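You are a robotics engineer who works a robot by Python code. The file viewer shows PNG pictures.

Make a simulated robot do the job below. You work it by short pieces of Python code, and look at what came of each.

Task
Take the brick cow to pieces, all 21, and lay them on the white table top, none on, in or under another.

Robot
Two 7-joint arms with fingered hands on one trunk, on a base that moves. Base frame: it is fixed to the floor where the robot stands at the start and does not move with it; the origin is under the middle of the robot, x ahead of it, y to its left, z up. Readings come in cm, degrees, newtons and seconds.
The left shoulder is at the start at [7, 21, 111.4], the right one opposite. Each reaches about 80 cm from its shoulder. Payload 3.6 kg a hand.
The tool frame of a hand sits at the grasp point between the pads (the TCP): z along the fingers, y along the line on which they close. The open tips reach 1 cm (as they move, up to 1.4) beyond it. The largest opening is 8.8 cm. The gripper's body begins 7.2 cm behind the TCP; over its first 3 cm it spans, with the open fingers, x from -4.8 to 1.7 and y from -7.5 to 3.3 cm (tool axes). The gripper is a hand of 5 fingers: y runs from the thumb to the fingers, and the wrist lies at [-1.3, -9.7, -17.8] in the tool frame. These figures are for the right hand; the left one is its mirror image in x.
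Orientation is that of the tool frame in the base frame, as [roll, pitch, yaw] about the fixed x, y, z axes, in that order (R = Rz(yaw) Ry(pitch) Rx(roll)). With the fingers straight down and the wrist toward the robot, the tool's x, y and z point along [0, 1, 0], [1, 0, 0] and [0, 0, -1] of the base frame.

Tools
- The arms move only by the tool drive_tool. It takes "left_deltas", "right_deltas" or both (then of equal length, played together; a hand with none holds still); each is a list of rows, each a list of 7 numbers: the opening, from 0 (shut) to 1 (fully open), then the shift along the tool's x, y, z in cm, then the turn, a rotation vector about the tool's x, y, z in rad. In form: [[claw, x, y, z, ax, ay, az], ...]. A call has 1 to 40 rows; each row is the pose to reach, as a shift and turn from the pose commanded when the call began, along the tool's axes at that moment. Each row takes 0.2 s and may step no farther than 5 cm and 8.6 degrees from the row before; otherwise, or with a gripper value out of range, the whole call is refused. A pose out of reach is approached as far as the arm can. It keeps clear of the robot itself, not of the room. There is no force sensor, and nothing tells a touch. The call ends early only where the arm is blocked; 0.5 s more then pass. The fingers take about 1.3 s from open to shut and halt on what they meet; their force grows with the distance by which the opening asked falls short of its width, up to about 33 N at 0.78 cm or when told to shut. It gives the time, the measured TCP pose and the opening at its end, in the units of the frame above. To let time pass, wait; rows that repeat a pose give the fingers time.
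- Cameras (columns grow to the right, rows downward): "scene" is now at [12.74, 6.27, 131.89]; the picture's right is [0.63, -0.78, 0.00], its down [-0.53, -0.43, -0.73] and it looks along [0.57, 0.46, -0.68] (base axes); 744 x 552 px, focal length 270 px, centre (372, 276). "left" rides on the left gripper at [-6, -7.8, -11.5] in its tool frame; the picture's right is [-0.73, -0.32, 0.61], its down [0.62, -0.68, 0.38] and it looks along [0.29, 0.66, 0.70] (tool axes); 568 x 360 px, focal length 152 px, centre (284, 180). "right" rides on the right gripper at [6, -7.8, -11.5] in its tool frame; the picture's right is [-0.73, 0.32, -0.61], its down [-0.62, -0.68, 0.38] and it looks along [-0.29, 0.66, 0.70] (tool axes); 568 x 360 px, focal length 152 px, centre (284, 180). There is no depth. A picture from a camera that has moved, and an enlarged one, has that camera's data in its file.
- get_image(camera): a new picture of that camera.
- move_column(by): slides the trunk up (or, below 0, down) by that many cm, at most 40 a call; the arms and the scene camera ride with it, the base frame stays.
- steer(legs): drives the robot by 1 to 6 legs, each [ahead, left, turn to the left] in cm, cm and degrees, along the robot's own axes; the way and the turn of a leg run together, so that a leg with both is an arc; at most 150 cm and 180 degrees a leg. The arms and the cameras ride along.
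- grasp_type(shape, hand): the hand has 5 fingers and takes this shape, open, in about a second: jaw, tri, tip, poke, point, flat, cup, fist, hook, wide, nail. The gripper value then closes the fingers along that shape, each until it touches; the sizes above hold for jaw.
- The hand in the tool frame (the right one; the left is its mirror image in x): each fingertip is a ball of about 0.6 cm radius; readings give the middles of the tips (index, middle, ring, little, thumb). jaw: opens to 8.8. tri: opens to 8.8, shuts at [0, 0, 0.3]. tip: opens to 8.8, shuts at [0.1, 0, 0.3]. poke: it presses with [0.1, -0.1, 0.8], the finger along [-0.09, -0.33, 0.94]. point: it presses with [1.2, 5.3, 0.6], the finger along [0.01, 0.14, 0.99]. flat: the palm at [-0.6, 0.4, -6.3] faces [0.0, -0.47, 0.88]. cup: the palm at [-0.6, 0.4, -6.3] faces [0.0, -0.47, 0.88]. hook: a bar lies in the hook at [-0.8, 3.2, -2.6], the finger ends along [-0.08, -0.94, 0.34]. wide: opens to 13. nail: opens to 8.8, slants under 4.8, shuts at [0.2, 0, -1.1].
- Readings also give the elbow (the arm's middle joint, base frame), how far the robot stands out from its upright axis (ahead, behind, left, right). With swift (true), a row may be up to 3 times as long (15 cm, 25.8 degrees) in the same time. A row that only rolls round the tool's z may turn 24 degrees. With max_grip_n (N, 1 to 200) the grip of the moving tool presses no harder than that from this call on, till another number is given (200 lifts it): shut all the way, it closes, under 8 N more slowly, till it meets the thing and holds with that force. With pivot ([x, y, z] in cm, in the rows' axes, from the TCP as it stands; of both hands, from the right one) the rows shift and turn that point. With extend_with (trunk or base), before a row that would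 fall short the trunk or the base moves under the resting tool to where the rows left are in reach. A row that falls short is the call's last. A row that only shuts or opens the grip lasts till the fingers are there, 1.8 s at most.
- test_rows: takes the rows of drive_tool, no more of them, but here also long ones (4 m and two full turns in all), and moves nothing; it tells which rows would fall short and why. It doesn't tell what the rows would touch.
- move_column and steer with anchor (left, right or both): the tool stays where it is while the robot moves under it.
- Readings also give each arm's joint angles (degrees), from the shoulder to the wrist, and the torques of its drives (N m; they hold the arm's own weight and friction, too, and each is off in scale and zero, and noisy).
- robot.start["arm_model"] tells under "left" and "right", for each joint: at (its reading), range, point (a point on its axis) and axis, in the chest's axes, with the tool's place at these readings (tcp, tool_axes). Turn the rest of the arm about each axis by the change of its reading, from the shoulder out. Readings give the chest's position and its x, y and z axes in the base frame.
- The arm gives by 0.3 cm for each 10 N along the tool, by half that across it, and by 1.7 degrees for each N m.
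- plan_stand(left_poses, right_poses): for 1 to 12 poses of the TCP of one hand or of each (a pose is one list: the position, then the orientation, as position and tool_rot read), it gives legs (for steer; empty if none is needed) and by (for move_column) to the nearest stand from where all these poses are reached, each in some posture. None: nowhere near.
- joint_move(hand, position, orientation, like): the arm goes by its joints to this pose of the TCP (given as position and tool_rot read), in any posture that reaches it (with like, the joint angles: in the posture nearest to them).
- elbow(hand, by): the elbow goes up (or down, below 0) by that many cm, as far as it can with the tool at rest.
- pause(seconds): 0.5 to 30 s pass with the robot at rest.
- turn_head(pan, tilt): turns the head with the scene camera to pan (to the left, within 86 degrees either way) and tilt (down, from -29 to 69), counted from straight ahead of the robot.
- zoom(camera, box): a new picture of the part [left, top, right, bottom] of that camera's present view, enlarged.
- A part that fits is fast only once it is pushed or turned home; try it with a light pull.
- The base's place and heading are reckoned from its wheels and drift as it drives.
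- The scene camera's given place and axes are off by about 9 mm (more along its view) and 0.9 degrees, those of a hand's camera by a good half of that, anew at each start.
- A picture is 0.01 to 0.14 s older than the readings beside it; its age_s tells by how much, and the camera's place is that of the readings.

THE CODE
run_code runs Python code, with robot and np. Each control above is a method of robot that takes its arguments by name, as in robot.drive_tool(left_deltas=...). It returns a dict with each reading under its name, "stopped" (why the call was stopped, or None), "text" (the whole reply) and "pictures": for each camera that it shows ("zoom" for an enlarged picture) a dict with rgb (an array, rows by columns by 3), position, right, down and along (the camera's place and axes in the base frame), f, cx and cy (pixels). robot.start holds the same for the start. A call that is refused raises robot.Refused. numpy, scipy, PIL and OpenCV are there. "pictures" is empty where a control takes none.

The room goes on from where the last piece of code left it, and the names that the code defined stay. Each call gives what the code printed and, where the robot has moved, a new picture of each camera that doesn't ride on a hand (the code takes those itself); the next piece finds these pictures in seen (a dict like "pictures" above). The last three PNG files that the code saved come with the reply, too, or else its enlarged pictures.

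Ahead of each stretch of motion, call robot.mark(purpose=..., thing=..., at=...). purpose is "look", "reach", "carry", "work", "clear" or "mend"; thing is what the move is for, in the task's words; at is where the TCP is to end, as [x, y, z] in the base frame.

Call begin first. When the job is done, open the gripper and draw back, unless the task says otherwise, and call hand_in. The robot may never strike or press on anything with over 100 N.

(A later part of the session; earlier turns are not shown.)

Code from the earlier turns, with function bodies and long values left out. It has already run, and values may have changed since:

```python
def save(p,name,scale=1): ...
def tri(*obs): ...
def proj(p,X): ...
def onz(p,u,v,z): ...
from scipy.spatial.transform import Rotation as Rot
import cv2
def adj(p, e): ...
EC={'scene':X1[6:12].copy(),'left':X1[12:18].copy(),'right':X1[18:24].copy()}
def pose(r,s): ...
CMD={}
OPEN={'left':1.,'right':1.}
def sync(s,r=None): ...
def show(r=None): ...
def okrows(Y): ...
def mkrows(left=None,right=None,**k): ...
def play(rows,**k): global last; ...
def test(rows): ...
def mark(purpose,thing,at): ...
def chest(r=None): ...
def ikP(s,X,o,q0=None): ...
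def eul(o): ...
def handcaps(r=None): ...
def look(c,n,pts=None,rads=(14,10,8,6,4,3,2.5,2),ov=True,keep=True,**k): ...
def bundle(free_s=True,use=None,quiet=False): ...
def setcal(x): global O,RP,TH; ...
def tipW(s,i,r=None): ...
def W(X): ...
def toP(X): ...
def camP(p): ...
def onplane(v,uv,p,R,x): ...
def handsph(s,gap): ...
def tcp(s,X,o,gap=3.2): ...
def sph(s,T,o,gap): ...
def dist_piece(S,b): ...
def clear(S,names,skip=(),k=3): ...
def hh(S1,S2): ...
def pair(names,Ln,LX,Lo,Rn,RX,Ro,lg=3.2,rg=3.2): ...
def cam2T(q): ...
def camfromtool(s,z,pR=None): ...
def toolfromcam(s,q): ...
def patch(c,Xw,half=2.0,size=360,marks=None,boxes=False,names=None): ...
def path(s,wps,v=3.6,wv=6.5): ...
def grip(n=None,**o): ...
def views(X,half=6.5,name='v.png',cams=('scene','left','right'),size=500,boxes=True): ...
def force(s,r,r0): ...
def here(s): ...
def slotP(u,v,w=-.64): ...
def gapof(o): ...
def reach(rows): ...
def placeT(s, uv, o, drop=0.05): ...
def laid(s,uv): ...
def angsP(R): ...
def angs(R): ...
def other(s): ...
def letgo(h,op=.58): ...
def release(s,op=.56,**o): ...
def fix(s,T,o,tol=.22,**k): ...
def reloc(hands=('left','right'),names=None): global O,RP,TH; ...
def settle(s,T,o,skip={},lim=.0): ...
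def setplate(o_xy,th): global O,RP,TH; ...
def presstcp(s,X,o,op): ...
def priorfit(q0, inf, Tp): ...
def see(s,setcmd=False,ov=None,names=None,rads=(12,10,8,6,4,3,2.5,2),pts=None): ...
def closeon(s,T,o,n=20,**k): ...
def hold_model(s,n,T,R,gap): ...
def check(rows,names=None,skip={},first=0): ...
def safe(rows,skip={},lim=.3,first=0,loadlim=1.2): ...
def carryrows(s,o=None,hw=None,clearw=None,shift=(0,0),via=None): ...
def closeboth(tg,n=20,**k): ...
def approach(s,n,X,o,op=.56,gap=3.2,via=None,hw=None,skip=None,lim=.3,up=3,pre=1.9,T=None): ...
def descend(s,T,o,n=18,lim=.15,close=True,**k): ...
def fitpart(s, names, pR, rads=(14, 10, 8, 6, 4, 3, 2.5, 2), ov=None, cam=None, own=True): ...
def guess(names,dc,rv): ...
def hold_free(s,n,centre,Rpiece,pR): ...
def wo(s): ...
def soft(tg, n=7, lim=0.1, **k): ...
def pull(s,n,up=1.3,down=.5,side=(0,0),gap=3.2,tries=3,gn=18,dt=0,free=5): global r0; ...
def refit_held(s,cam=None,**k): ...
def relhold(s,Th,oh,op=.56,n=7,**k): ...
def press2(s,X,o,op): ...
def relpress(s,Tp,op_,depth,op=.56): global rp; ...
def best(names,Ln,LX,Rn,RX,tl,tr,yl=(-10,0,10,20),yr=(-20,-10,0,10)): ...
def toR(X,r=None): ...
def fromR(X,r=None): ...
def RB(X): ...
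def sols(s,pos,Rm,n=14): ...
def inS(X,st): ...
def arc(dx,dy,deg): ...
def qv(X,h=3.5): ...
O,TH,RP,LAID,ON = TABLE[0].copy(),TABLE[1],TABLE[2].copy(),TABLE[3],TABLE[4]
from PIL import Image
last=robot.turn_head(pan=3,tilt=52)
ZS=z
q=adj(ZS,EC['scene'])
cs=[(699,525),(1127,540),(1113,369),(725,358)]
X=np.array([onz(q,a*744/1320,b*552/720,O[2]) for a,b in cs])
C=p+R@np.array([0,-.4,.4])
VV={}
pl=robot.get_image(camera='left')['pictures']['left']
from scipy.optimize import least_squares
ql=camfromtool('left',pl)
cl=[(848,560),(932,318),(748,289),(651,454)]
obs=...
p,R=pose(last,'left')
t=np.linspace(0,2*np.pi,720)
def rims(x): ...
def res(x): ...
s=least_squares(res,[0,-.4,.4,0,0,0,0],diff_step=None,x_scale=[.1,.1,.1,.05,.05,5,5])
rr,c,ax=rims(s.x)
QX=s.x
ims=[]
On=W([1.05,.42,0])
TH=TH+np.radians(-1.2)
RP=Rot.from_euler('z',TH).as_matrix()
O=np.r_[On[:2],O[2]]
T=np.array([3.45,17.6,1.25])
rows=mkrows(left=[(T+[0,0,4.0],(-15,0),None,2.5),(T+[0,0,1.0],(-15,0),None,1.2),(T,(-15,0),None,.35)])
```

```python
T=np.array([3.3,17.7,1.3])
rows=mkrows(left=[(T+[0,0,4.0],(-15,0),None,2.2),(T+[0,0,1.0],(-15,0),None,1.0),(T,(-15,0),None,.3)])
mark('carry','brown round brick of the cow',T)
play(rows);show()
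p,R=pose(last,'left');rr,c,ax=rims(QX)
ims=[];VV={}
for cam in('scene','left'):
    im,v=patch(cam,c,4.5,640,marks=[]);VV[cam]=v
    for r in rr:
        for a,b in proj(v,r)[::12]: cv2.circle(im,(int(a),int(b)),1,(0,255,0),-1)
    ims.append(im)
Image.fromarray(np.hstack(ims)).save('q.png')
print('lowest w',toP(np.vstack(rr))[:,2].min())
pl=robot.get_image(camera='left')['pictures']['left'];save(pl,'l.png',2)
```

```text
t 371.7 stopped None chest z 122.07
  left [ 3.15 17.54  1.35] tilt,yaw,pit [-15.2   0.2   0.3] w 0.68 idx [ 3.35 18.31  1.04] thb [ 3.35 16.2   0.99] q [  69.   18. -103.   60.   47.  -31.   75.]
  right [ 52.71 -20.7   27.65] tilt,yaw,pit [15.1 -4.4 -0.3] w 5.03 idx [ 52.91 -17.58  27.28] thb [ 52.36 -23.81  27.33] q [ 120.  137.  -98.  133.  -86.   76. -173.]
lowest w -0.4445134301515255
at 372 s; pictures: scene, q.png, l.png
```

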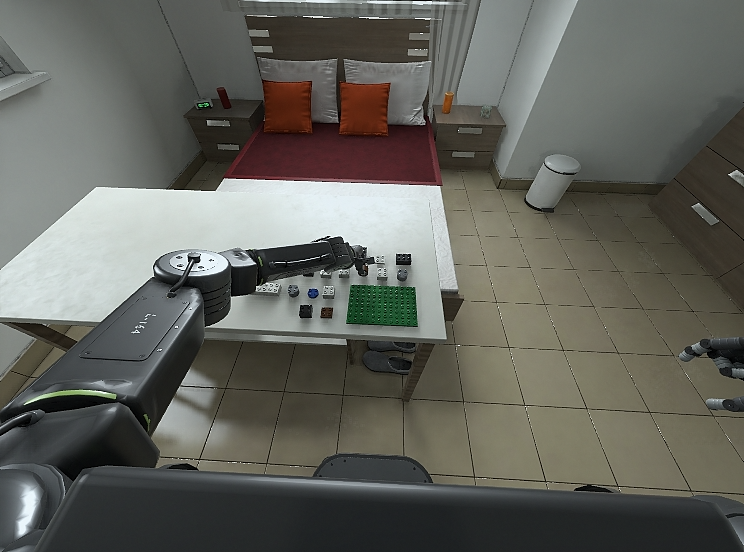

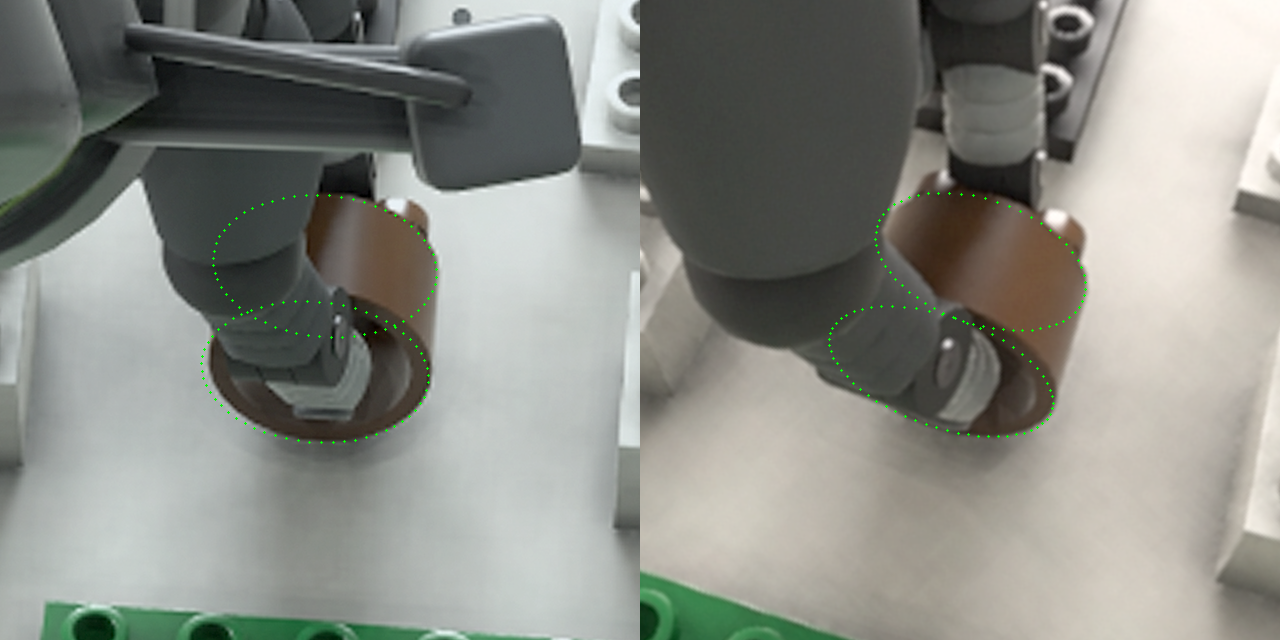

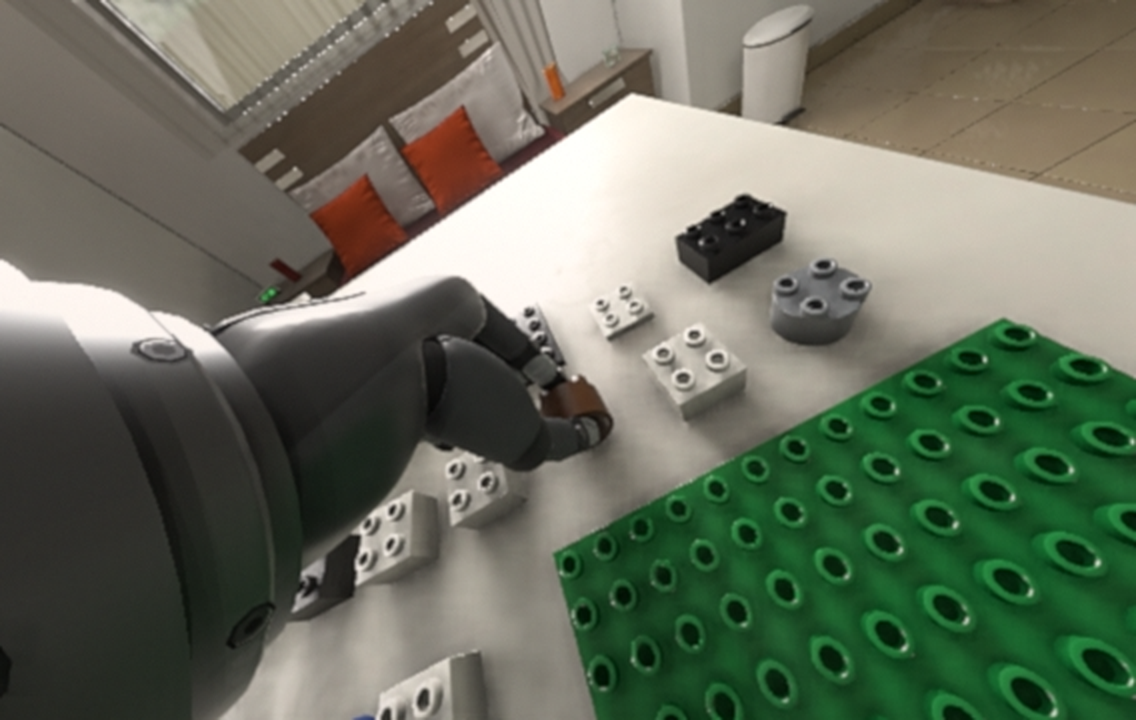

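```python
ql=camfromtool('left',pl)
# stud top centres (2x picture) -> plate coordinates
st=[((570,566),(0,7)),((605,545),(1,7)),((641,526),(2,7)),((679,507),(3,7)),((716,487),(4,7)),((755,467),(5,7)),((795,446),(6,7)),((836,425),(7,7)),((879,404),(8,7)),((923,380),(9,7)),((968,357),(10,7)),((1016,333),(11,7)),
((584,614),(0,6)),((601,675),(0,5)),((1082,366),(11,6)),((1109,435),(10,5)),((1049,464),(9,5)),((993,491),(8,5)),((938,517),(7,5)),((885,541),(6,5)),((886,633),(5,4)),((945,607),(6,4)),((1006,579),(7,4)),((1071,549),(8,4))]
uv=np.array([a for a,b in st],float)/2;Xs=W(np.array([[.8+1.6*i,.8+1.6*j,.46] for a,(i,j) in st]))
def r2(x):
    Y=(Xs-Xs.mean(0))@Rot.from_rotvec(x[3:]).as_matrix().T+Xs.mean(0)+x[:3];return np.r_[(proj(ql,Y)-uv).ravel(),x[3:5]*100]
s2=least_squares(r2,np.zeros(6));print(s2.x[:3]@RP,np.degrees(s2.x[3:]@RP),np.abs(s2.fun).mean(),np.abs(s2.fun).max())
try: see('left',ov='u.png')
except Exception as e: print(e)
```

```text
[-0.27 -0.   -0.05] [ 0.36 -0.35  0.27] 0.38584940968666287 1.180802824454588
left seen [ 3.42 17.64  1.35] [-15.2  -0.2   0.3] seen-read [0.27 0.1  0.  ] cmd [ 3.3 17.7  1.3] 100 / 101
at 372 s; pictures: u.png
```

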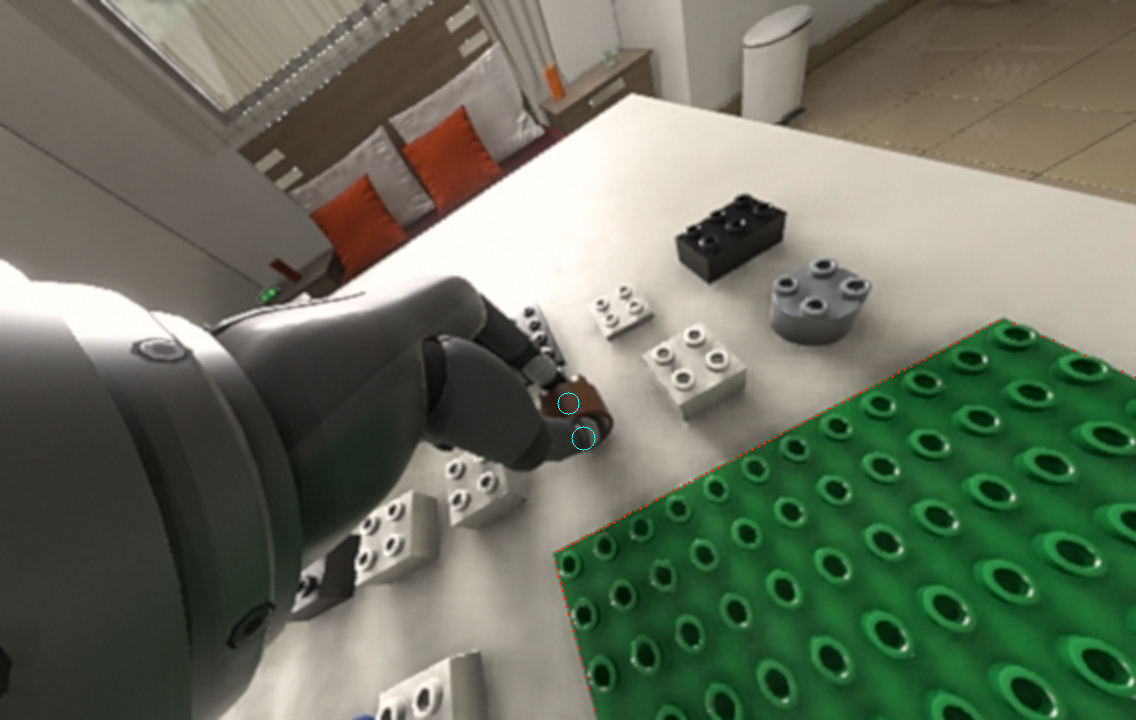

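```python
T2=T+[0,0,-.25]
mark('carry','brown round brick of the cow',T2)
play(mkrows(left=[(T2,None,None,.13)]))
mark('clear','brown round brick of the cow',T2)
play({'left':np.array([[o,0,0,0,0,0,0] for o in(.13,.19,.25,.31,.38,.45,.52)],float)});show()
def qlook(c,name='q.png',half=4.5):
    ims=[]
    for cam in('scene','left'):
        im,v=patch(cam,c,half,640,marks=[tipW('left',i) for i in(0,4)]);VV[cam]=v;ims.append(im)
    Image.fromarray(np.hstack(ims)).save(name)
qlook(c)
```

```text
t 375.5 stopped None chest z 122.07
  left [ 3.19 17.51  1.03] tilt,yaw,pit [-15.2   0.1   0.2] w 4.36 idx [ 3.33 20.37  0.79] thb [ 3.28 14.56  0.71] q [  68.   18. -103.   59.   47.  -31.   75.]
  right [ 52.71 -20.69  27.65] tilt,yaw,pit [15.1 -4.4 -0.3] w 5.03 idx [ 52.91 -17.57  27.28] thb [ 52.36 -23.8   27.33] q [ 120.  137.  -98.  133.  -86.   76. -173.]
at 376 s; pictures: scene, q.png
```

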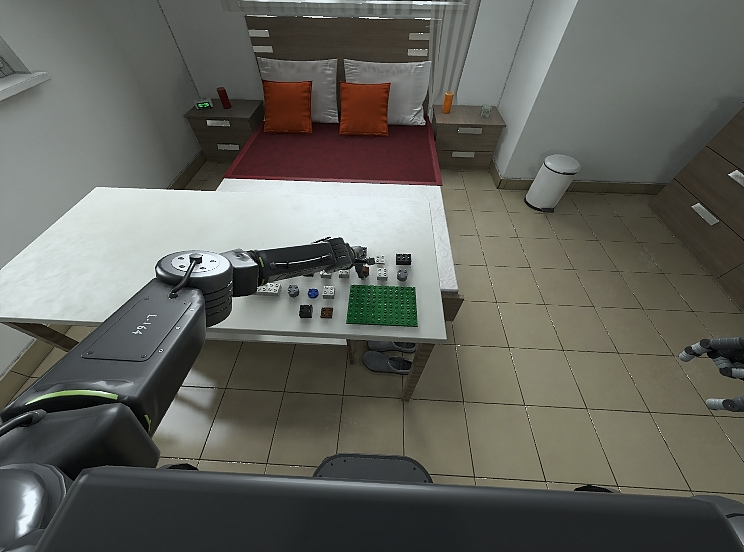

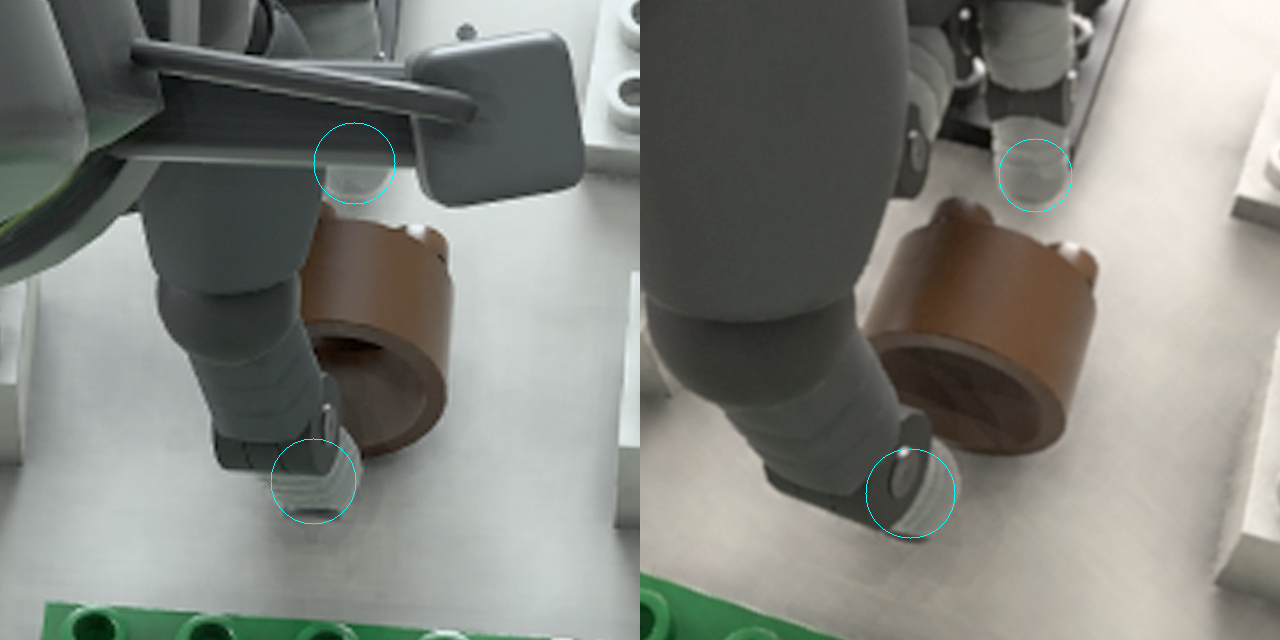

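```python
E_=np.array([-26,-5,22.])
rows=mkrows(left=[(T2+[0,0,4.5],(-15,0),.56,1.2),(T2+[-3,-2,11],(-15,-3),.75,3),(E_,(-15,-10),1.0,4)])
ok=reach(rows);print(check(rows))
if ok:
    mark('clear','brown round brick of the cow',E_)
    play(rows);show()
    z=robot.zoom(camera='scene',box=[235,205,435,353])['pictures']['zoom'];save(z,'t.png',1.8);Z1=z
```

```text
['every row is in reach']
17 rows {'left': ((0.55, 'laidA', 0), 0.0), 'hh': ((52.11, 84, 0), 4.7)}
{'left': ((0.55, 'laidA', 0), 0.0), 'hh': ((52.11, 84, 0), 4.7)}
t 379.9 stopped None chest z 121.62
  left [-26.11  -5.21  22.06] tilt,yaw,pit [-15.1  -9.9  -0.1] w 8.31 idx [-25.14  -0.39  21.85] thb [-26.83 -10.16  21.92] q [  92.   97. -100.  122.   89.  -44.   18.]
  right [ 52.66 -20.81  27.55] tilt,yaw,pit [15.  -4.5 -0.2] w 5.03 idx [ 52.86 -17.69  27.18] thb [ 52.31 -23.92  27.22] q [ 120.  136.  -97.  133.  -85.   77. -172.]
at 380 s; pictures: scene, t.png
```

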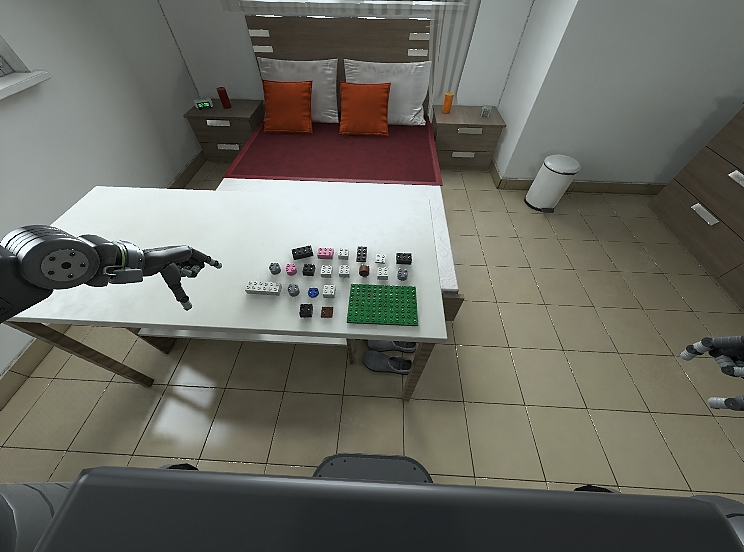

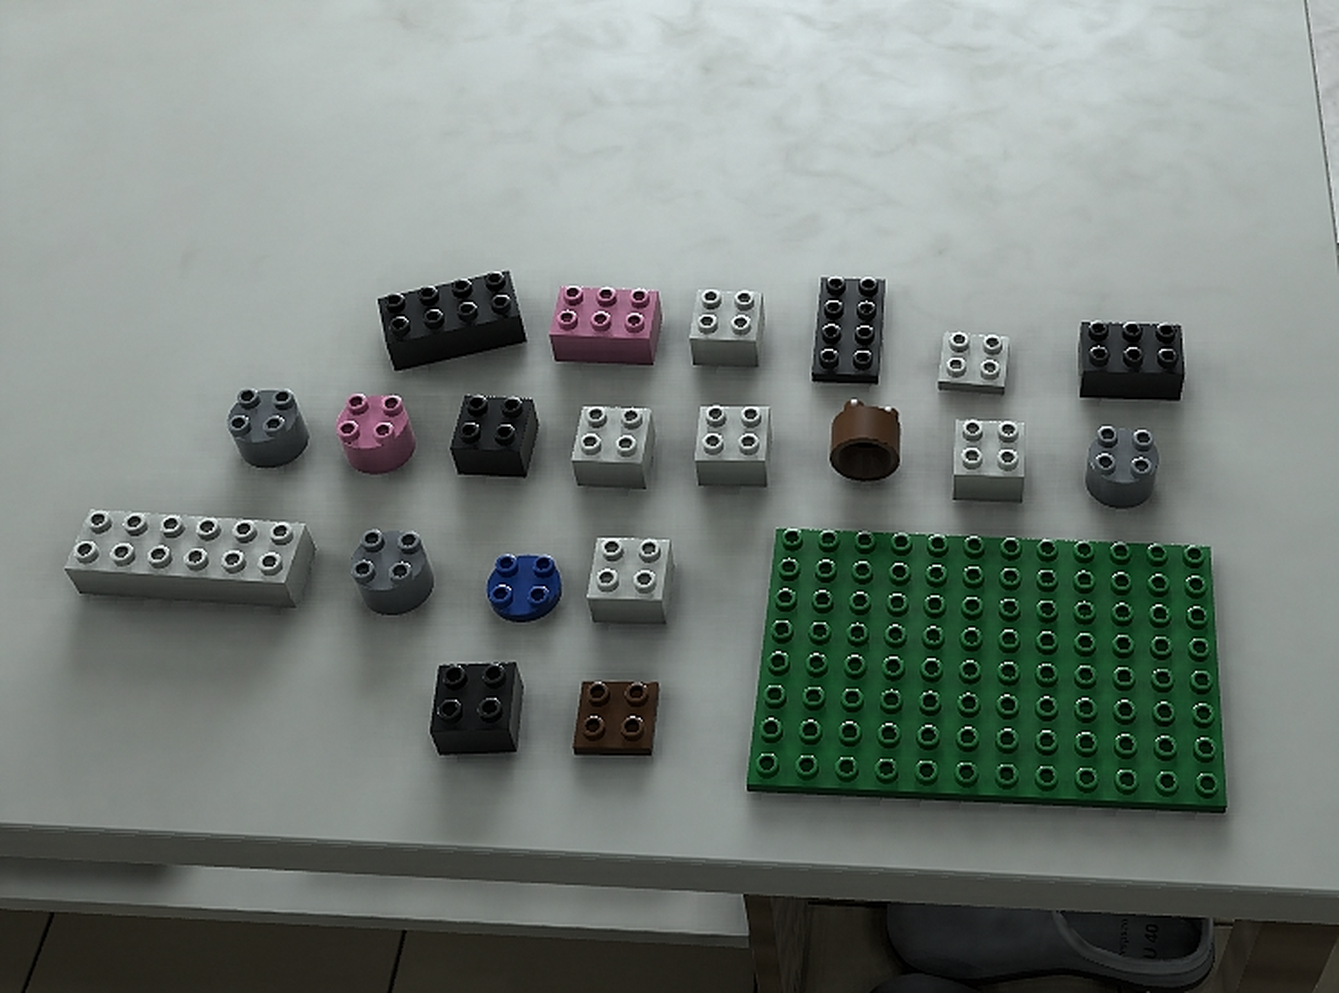

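```python
za=robot.zoom(camera='scene',box=[344,255,384,285])['pictures']['zoom']
last=robot.pause(seconds=3)
zb=robot.zoom(camera='scene',box=[344,255,384,285])['pictures']['zoom']
def cen(z):
    a=np.asarray(z['rgb']).astype(float);m=(a[...,0]>a[...,2]*1.35+4)&(a[...,0]>25);yy,xx=np.nonzero(m);return toP(onz(adj(z,EC['scene']),xx.mean(),yy.mean(),O[2]+1.0)),m.sum()
print(cen(za),cen(zb))
ims=[]
cs_={n:(b['lo']+b['hi'])/2 for n,b in LAID.items()};cs_['Q']=np.array([3.5,17.2,.9])
for n,cc in sorted(cs_.items()):
    hw=5.8 if n=='H' else 4.2 if n in'AF' else 3.3
    im,v=patch('scene',W(cc*[1,1,0]+[0,0,.3]),hw,300,marks=[]);cv2.putText(im,n,(5,22),0,.8,(255,0,0),2);ims.append(im)
Image.fromarray(np.vstack([np.hstack(ims[i*5:i*5+5]) for i in range(4)])).save('all.png')
pl=robot.get_image(camera='left')['pictures']['left'];save(pl,'l.png',2)
```

```text
(array([ 3.4 , 17.54,  1.01]), np.int64(14768)) (array([ 3.4 , 17.54,  1.01]), np.int64(14641))
at 383 s; pictures: scene, all.png, l.png
```

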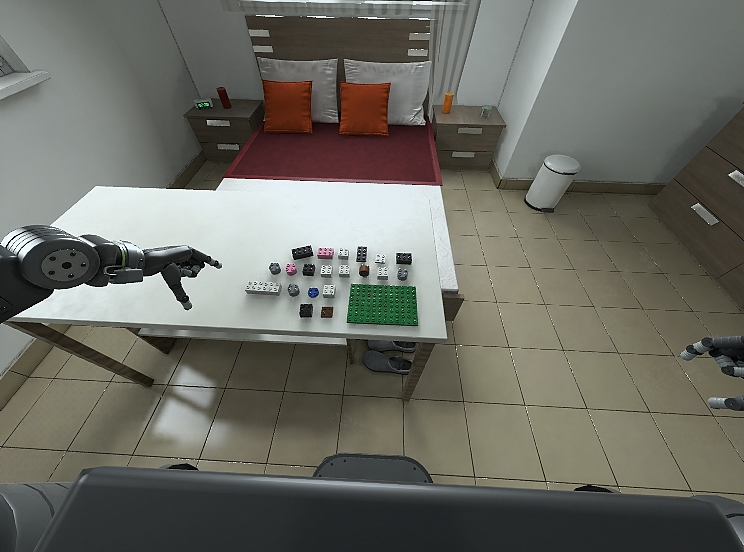

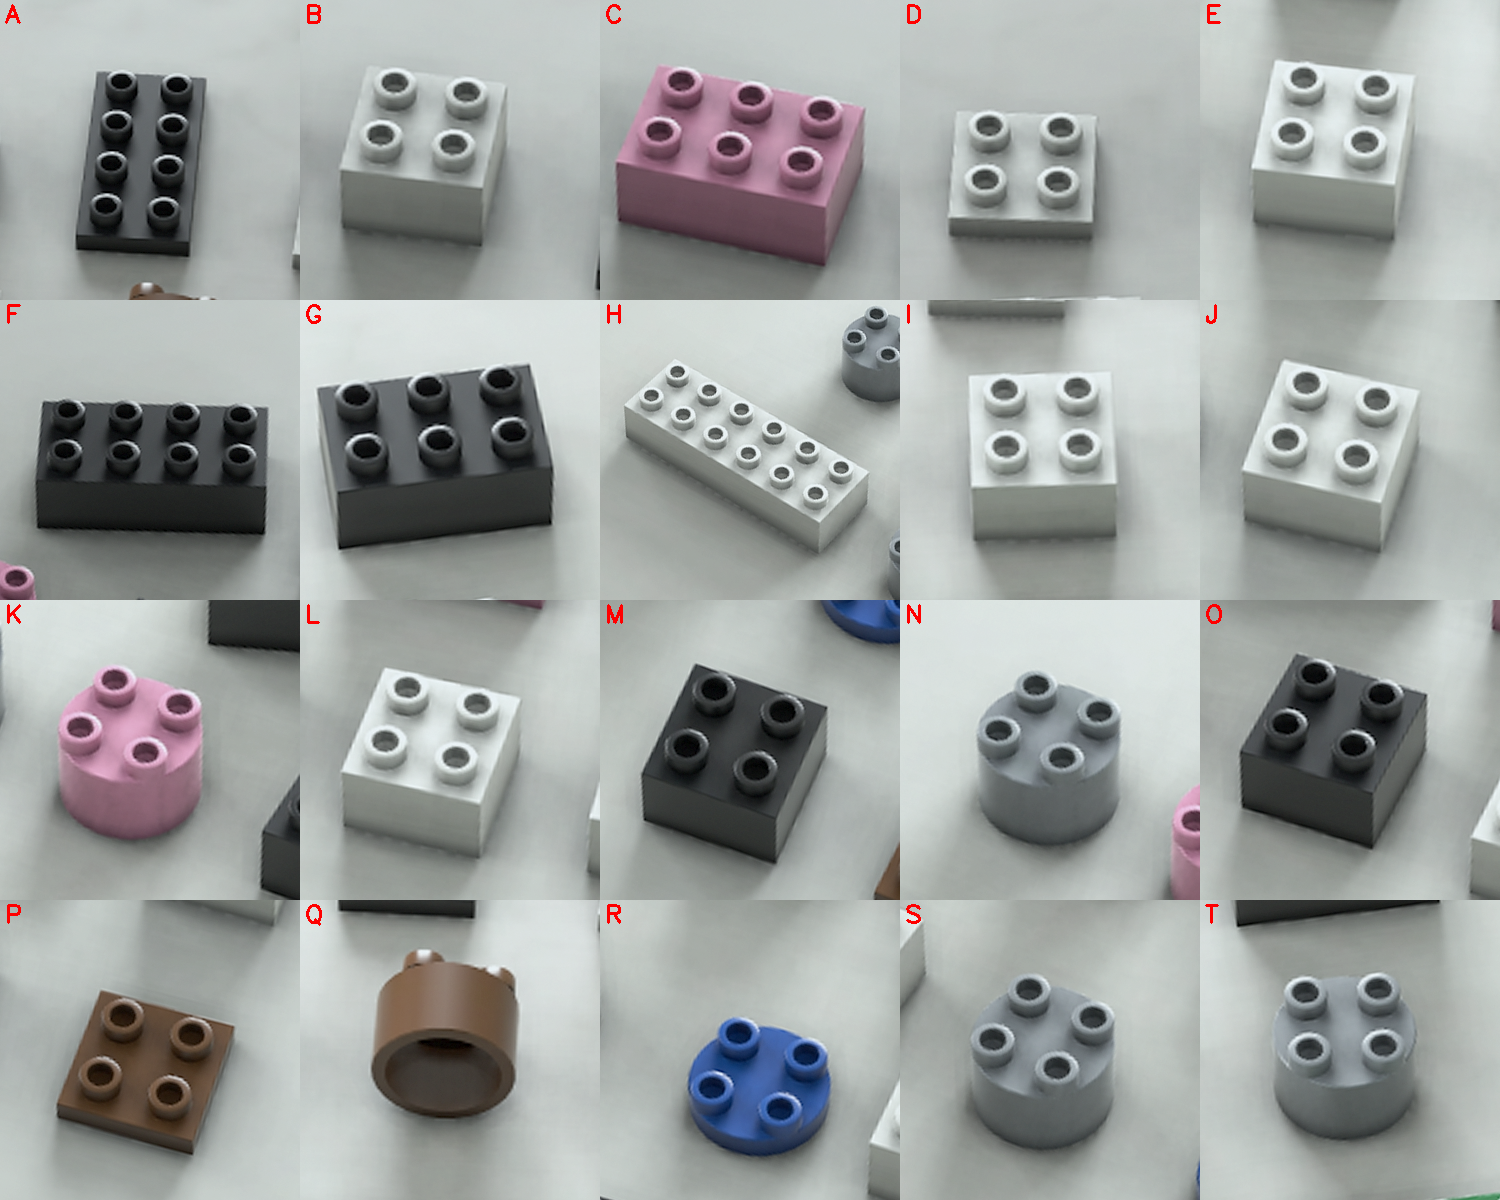

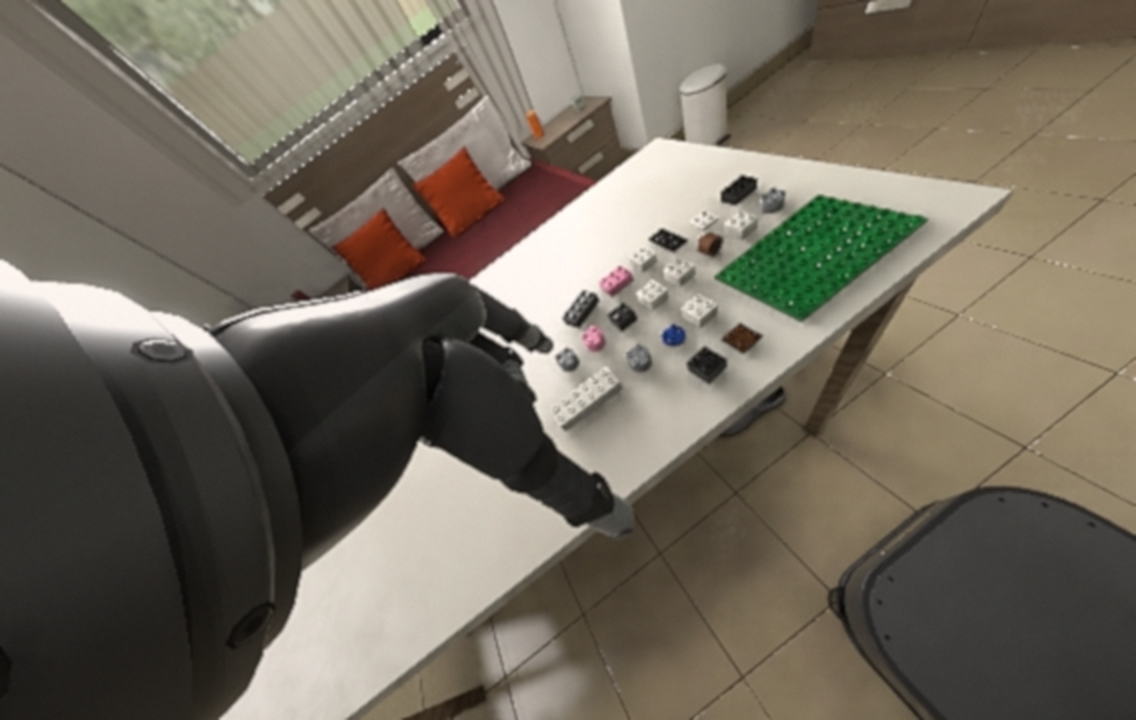

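Request:
hand_in()

```text
Handed in.
```

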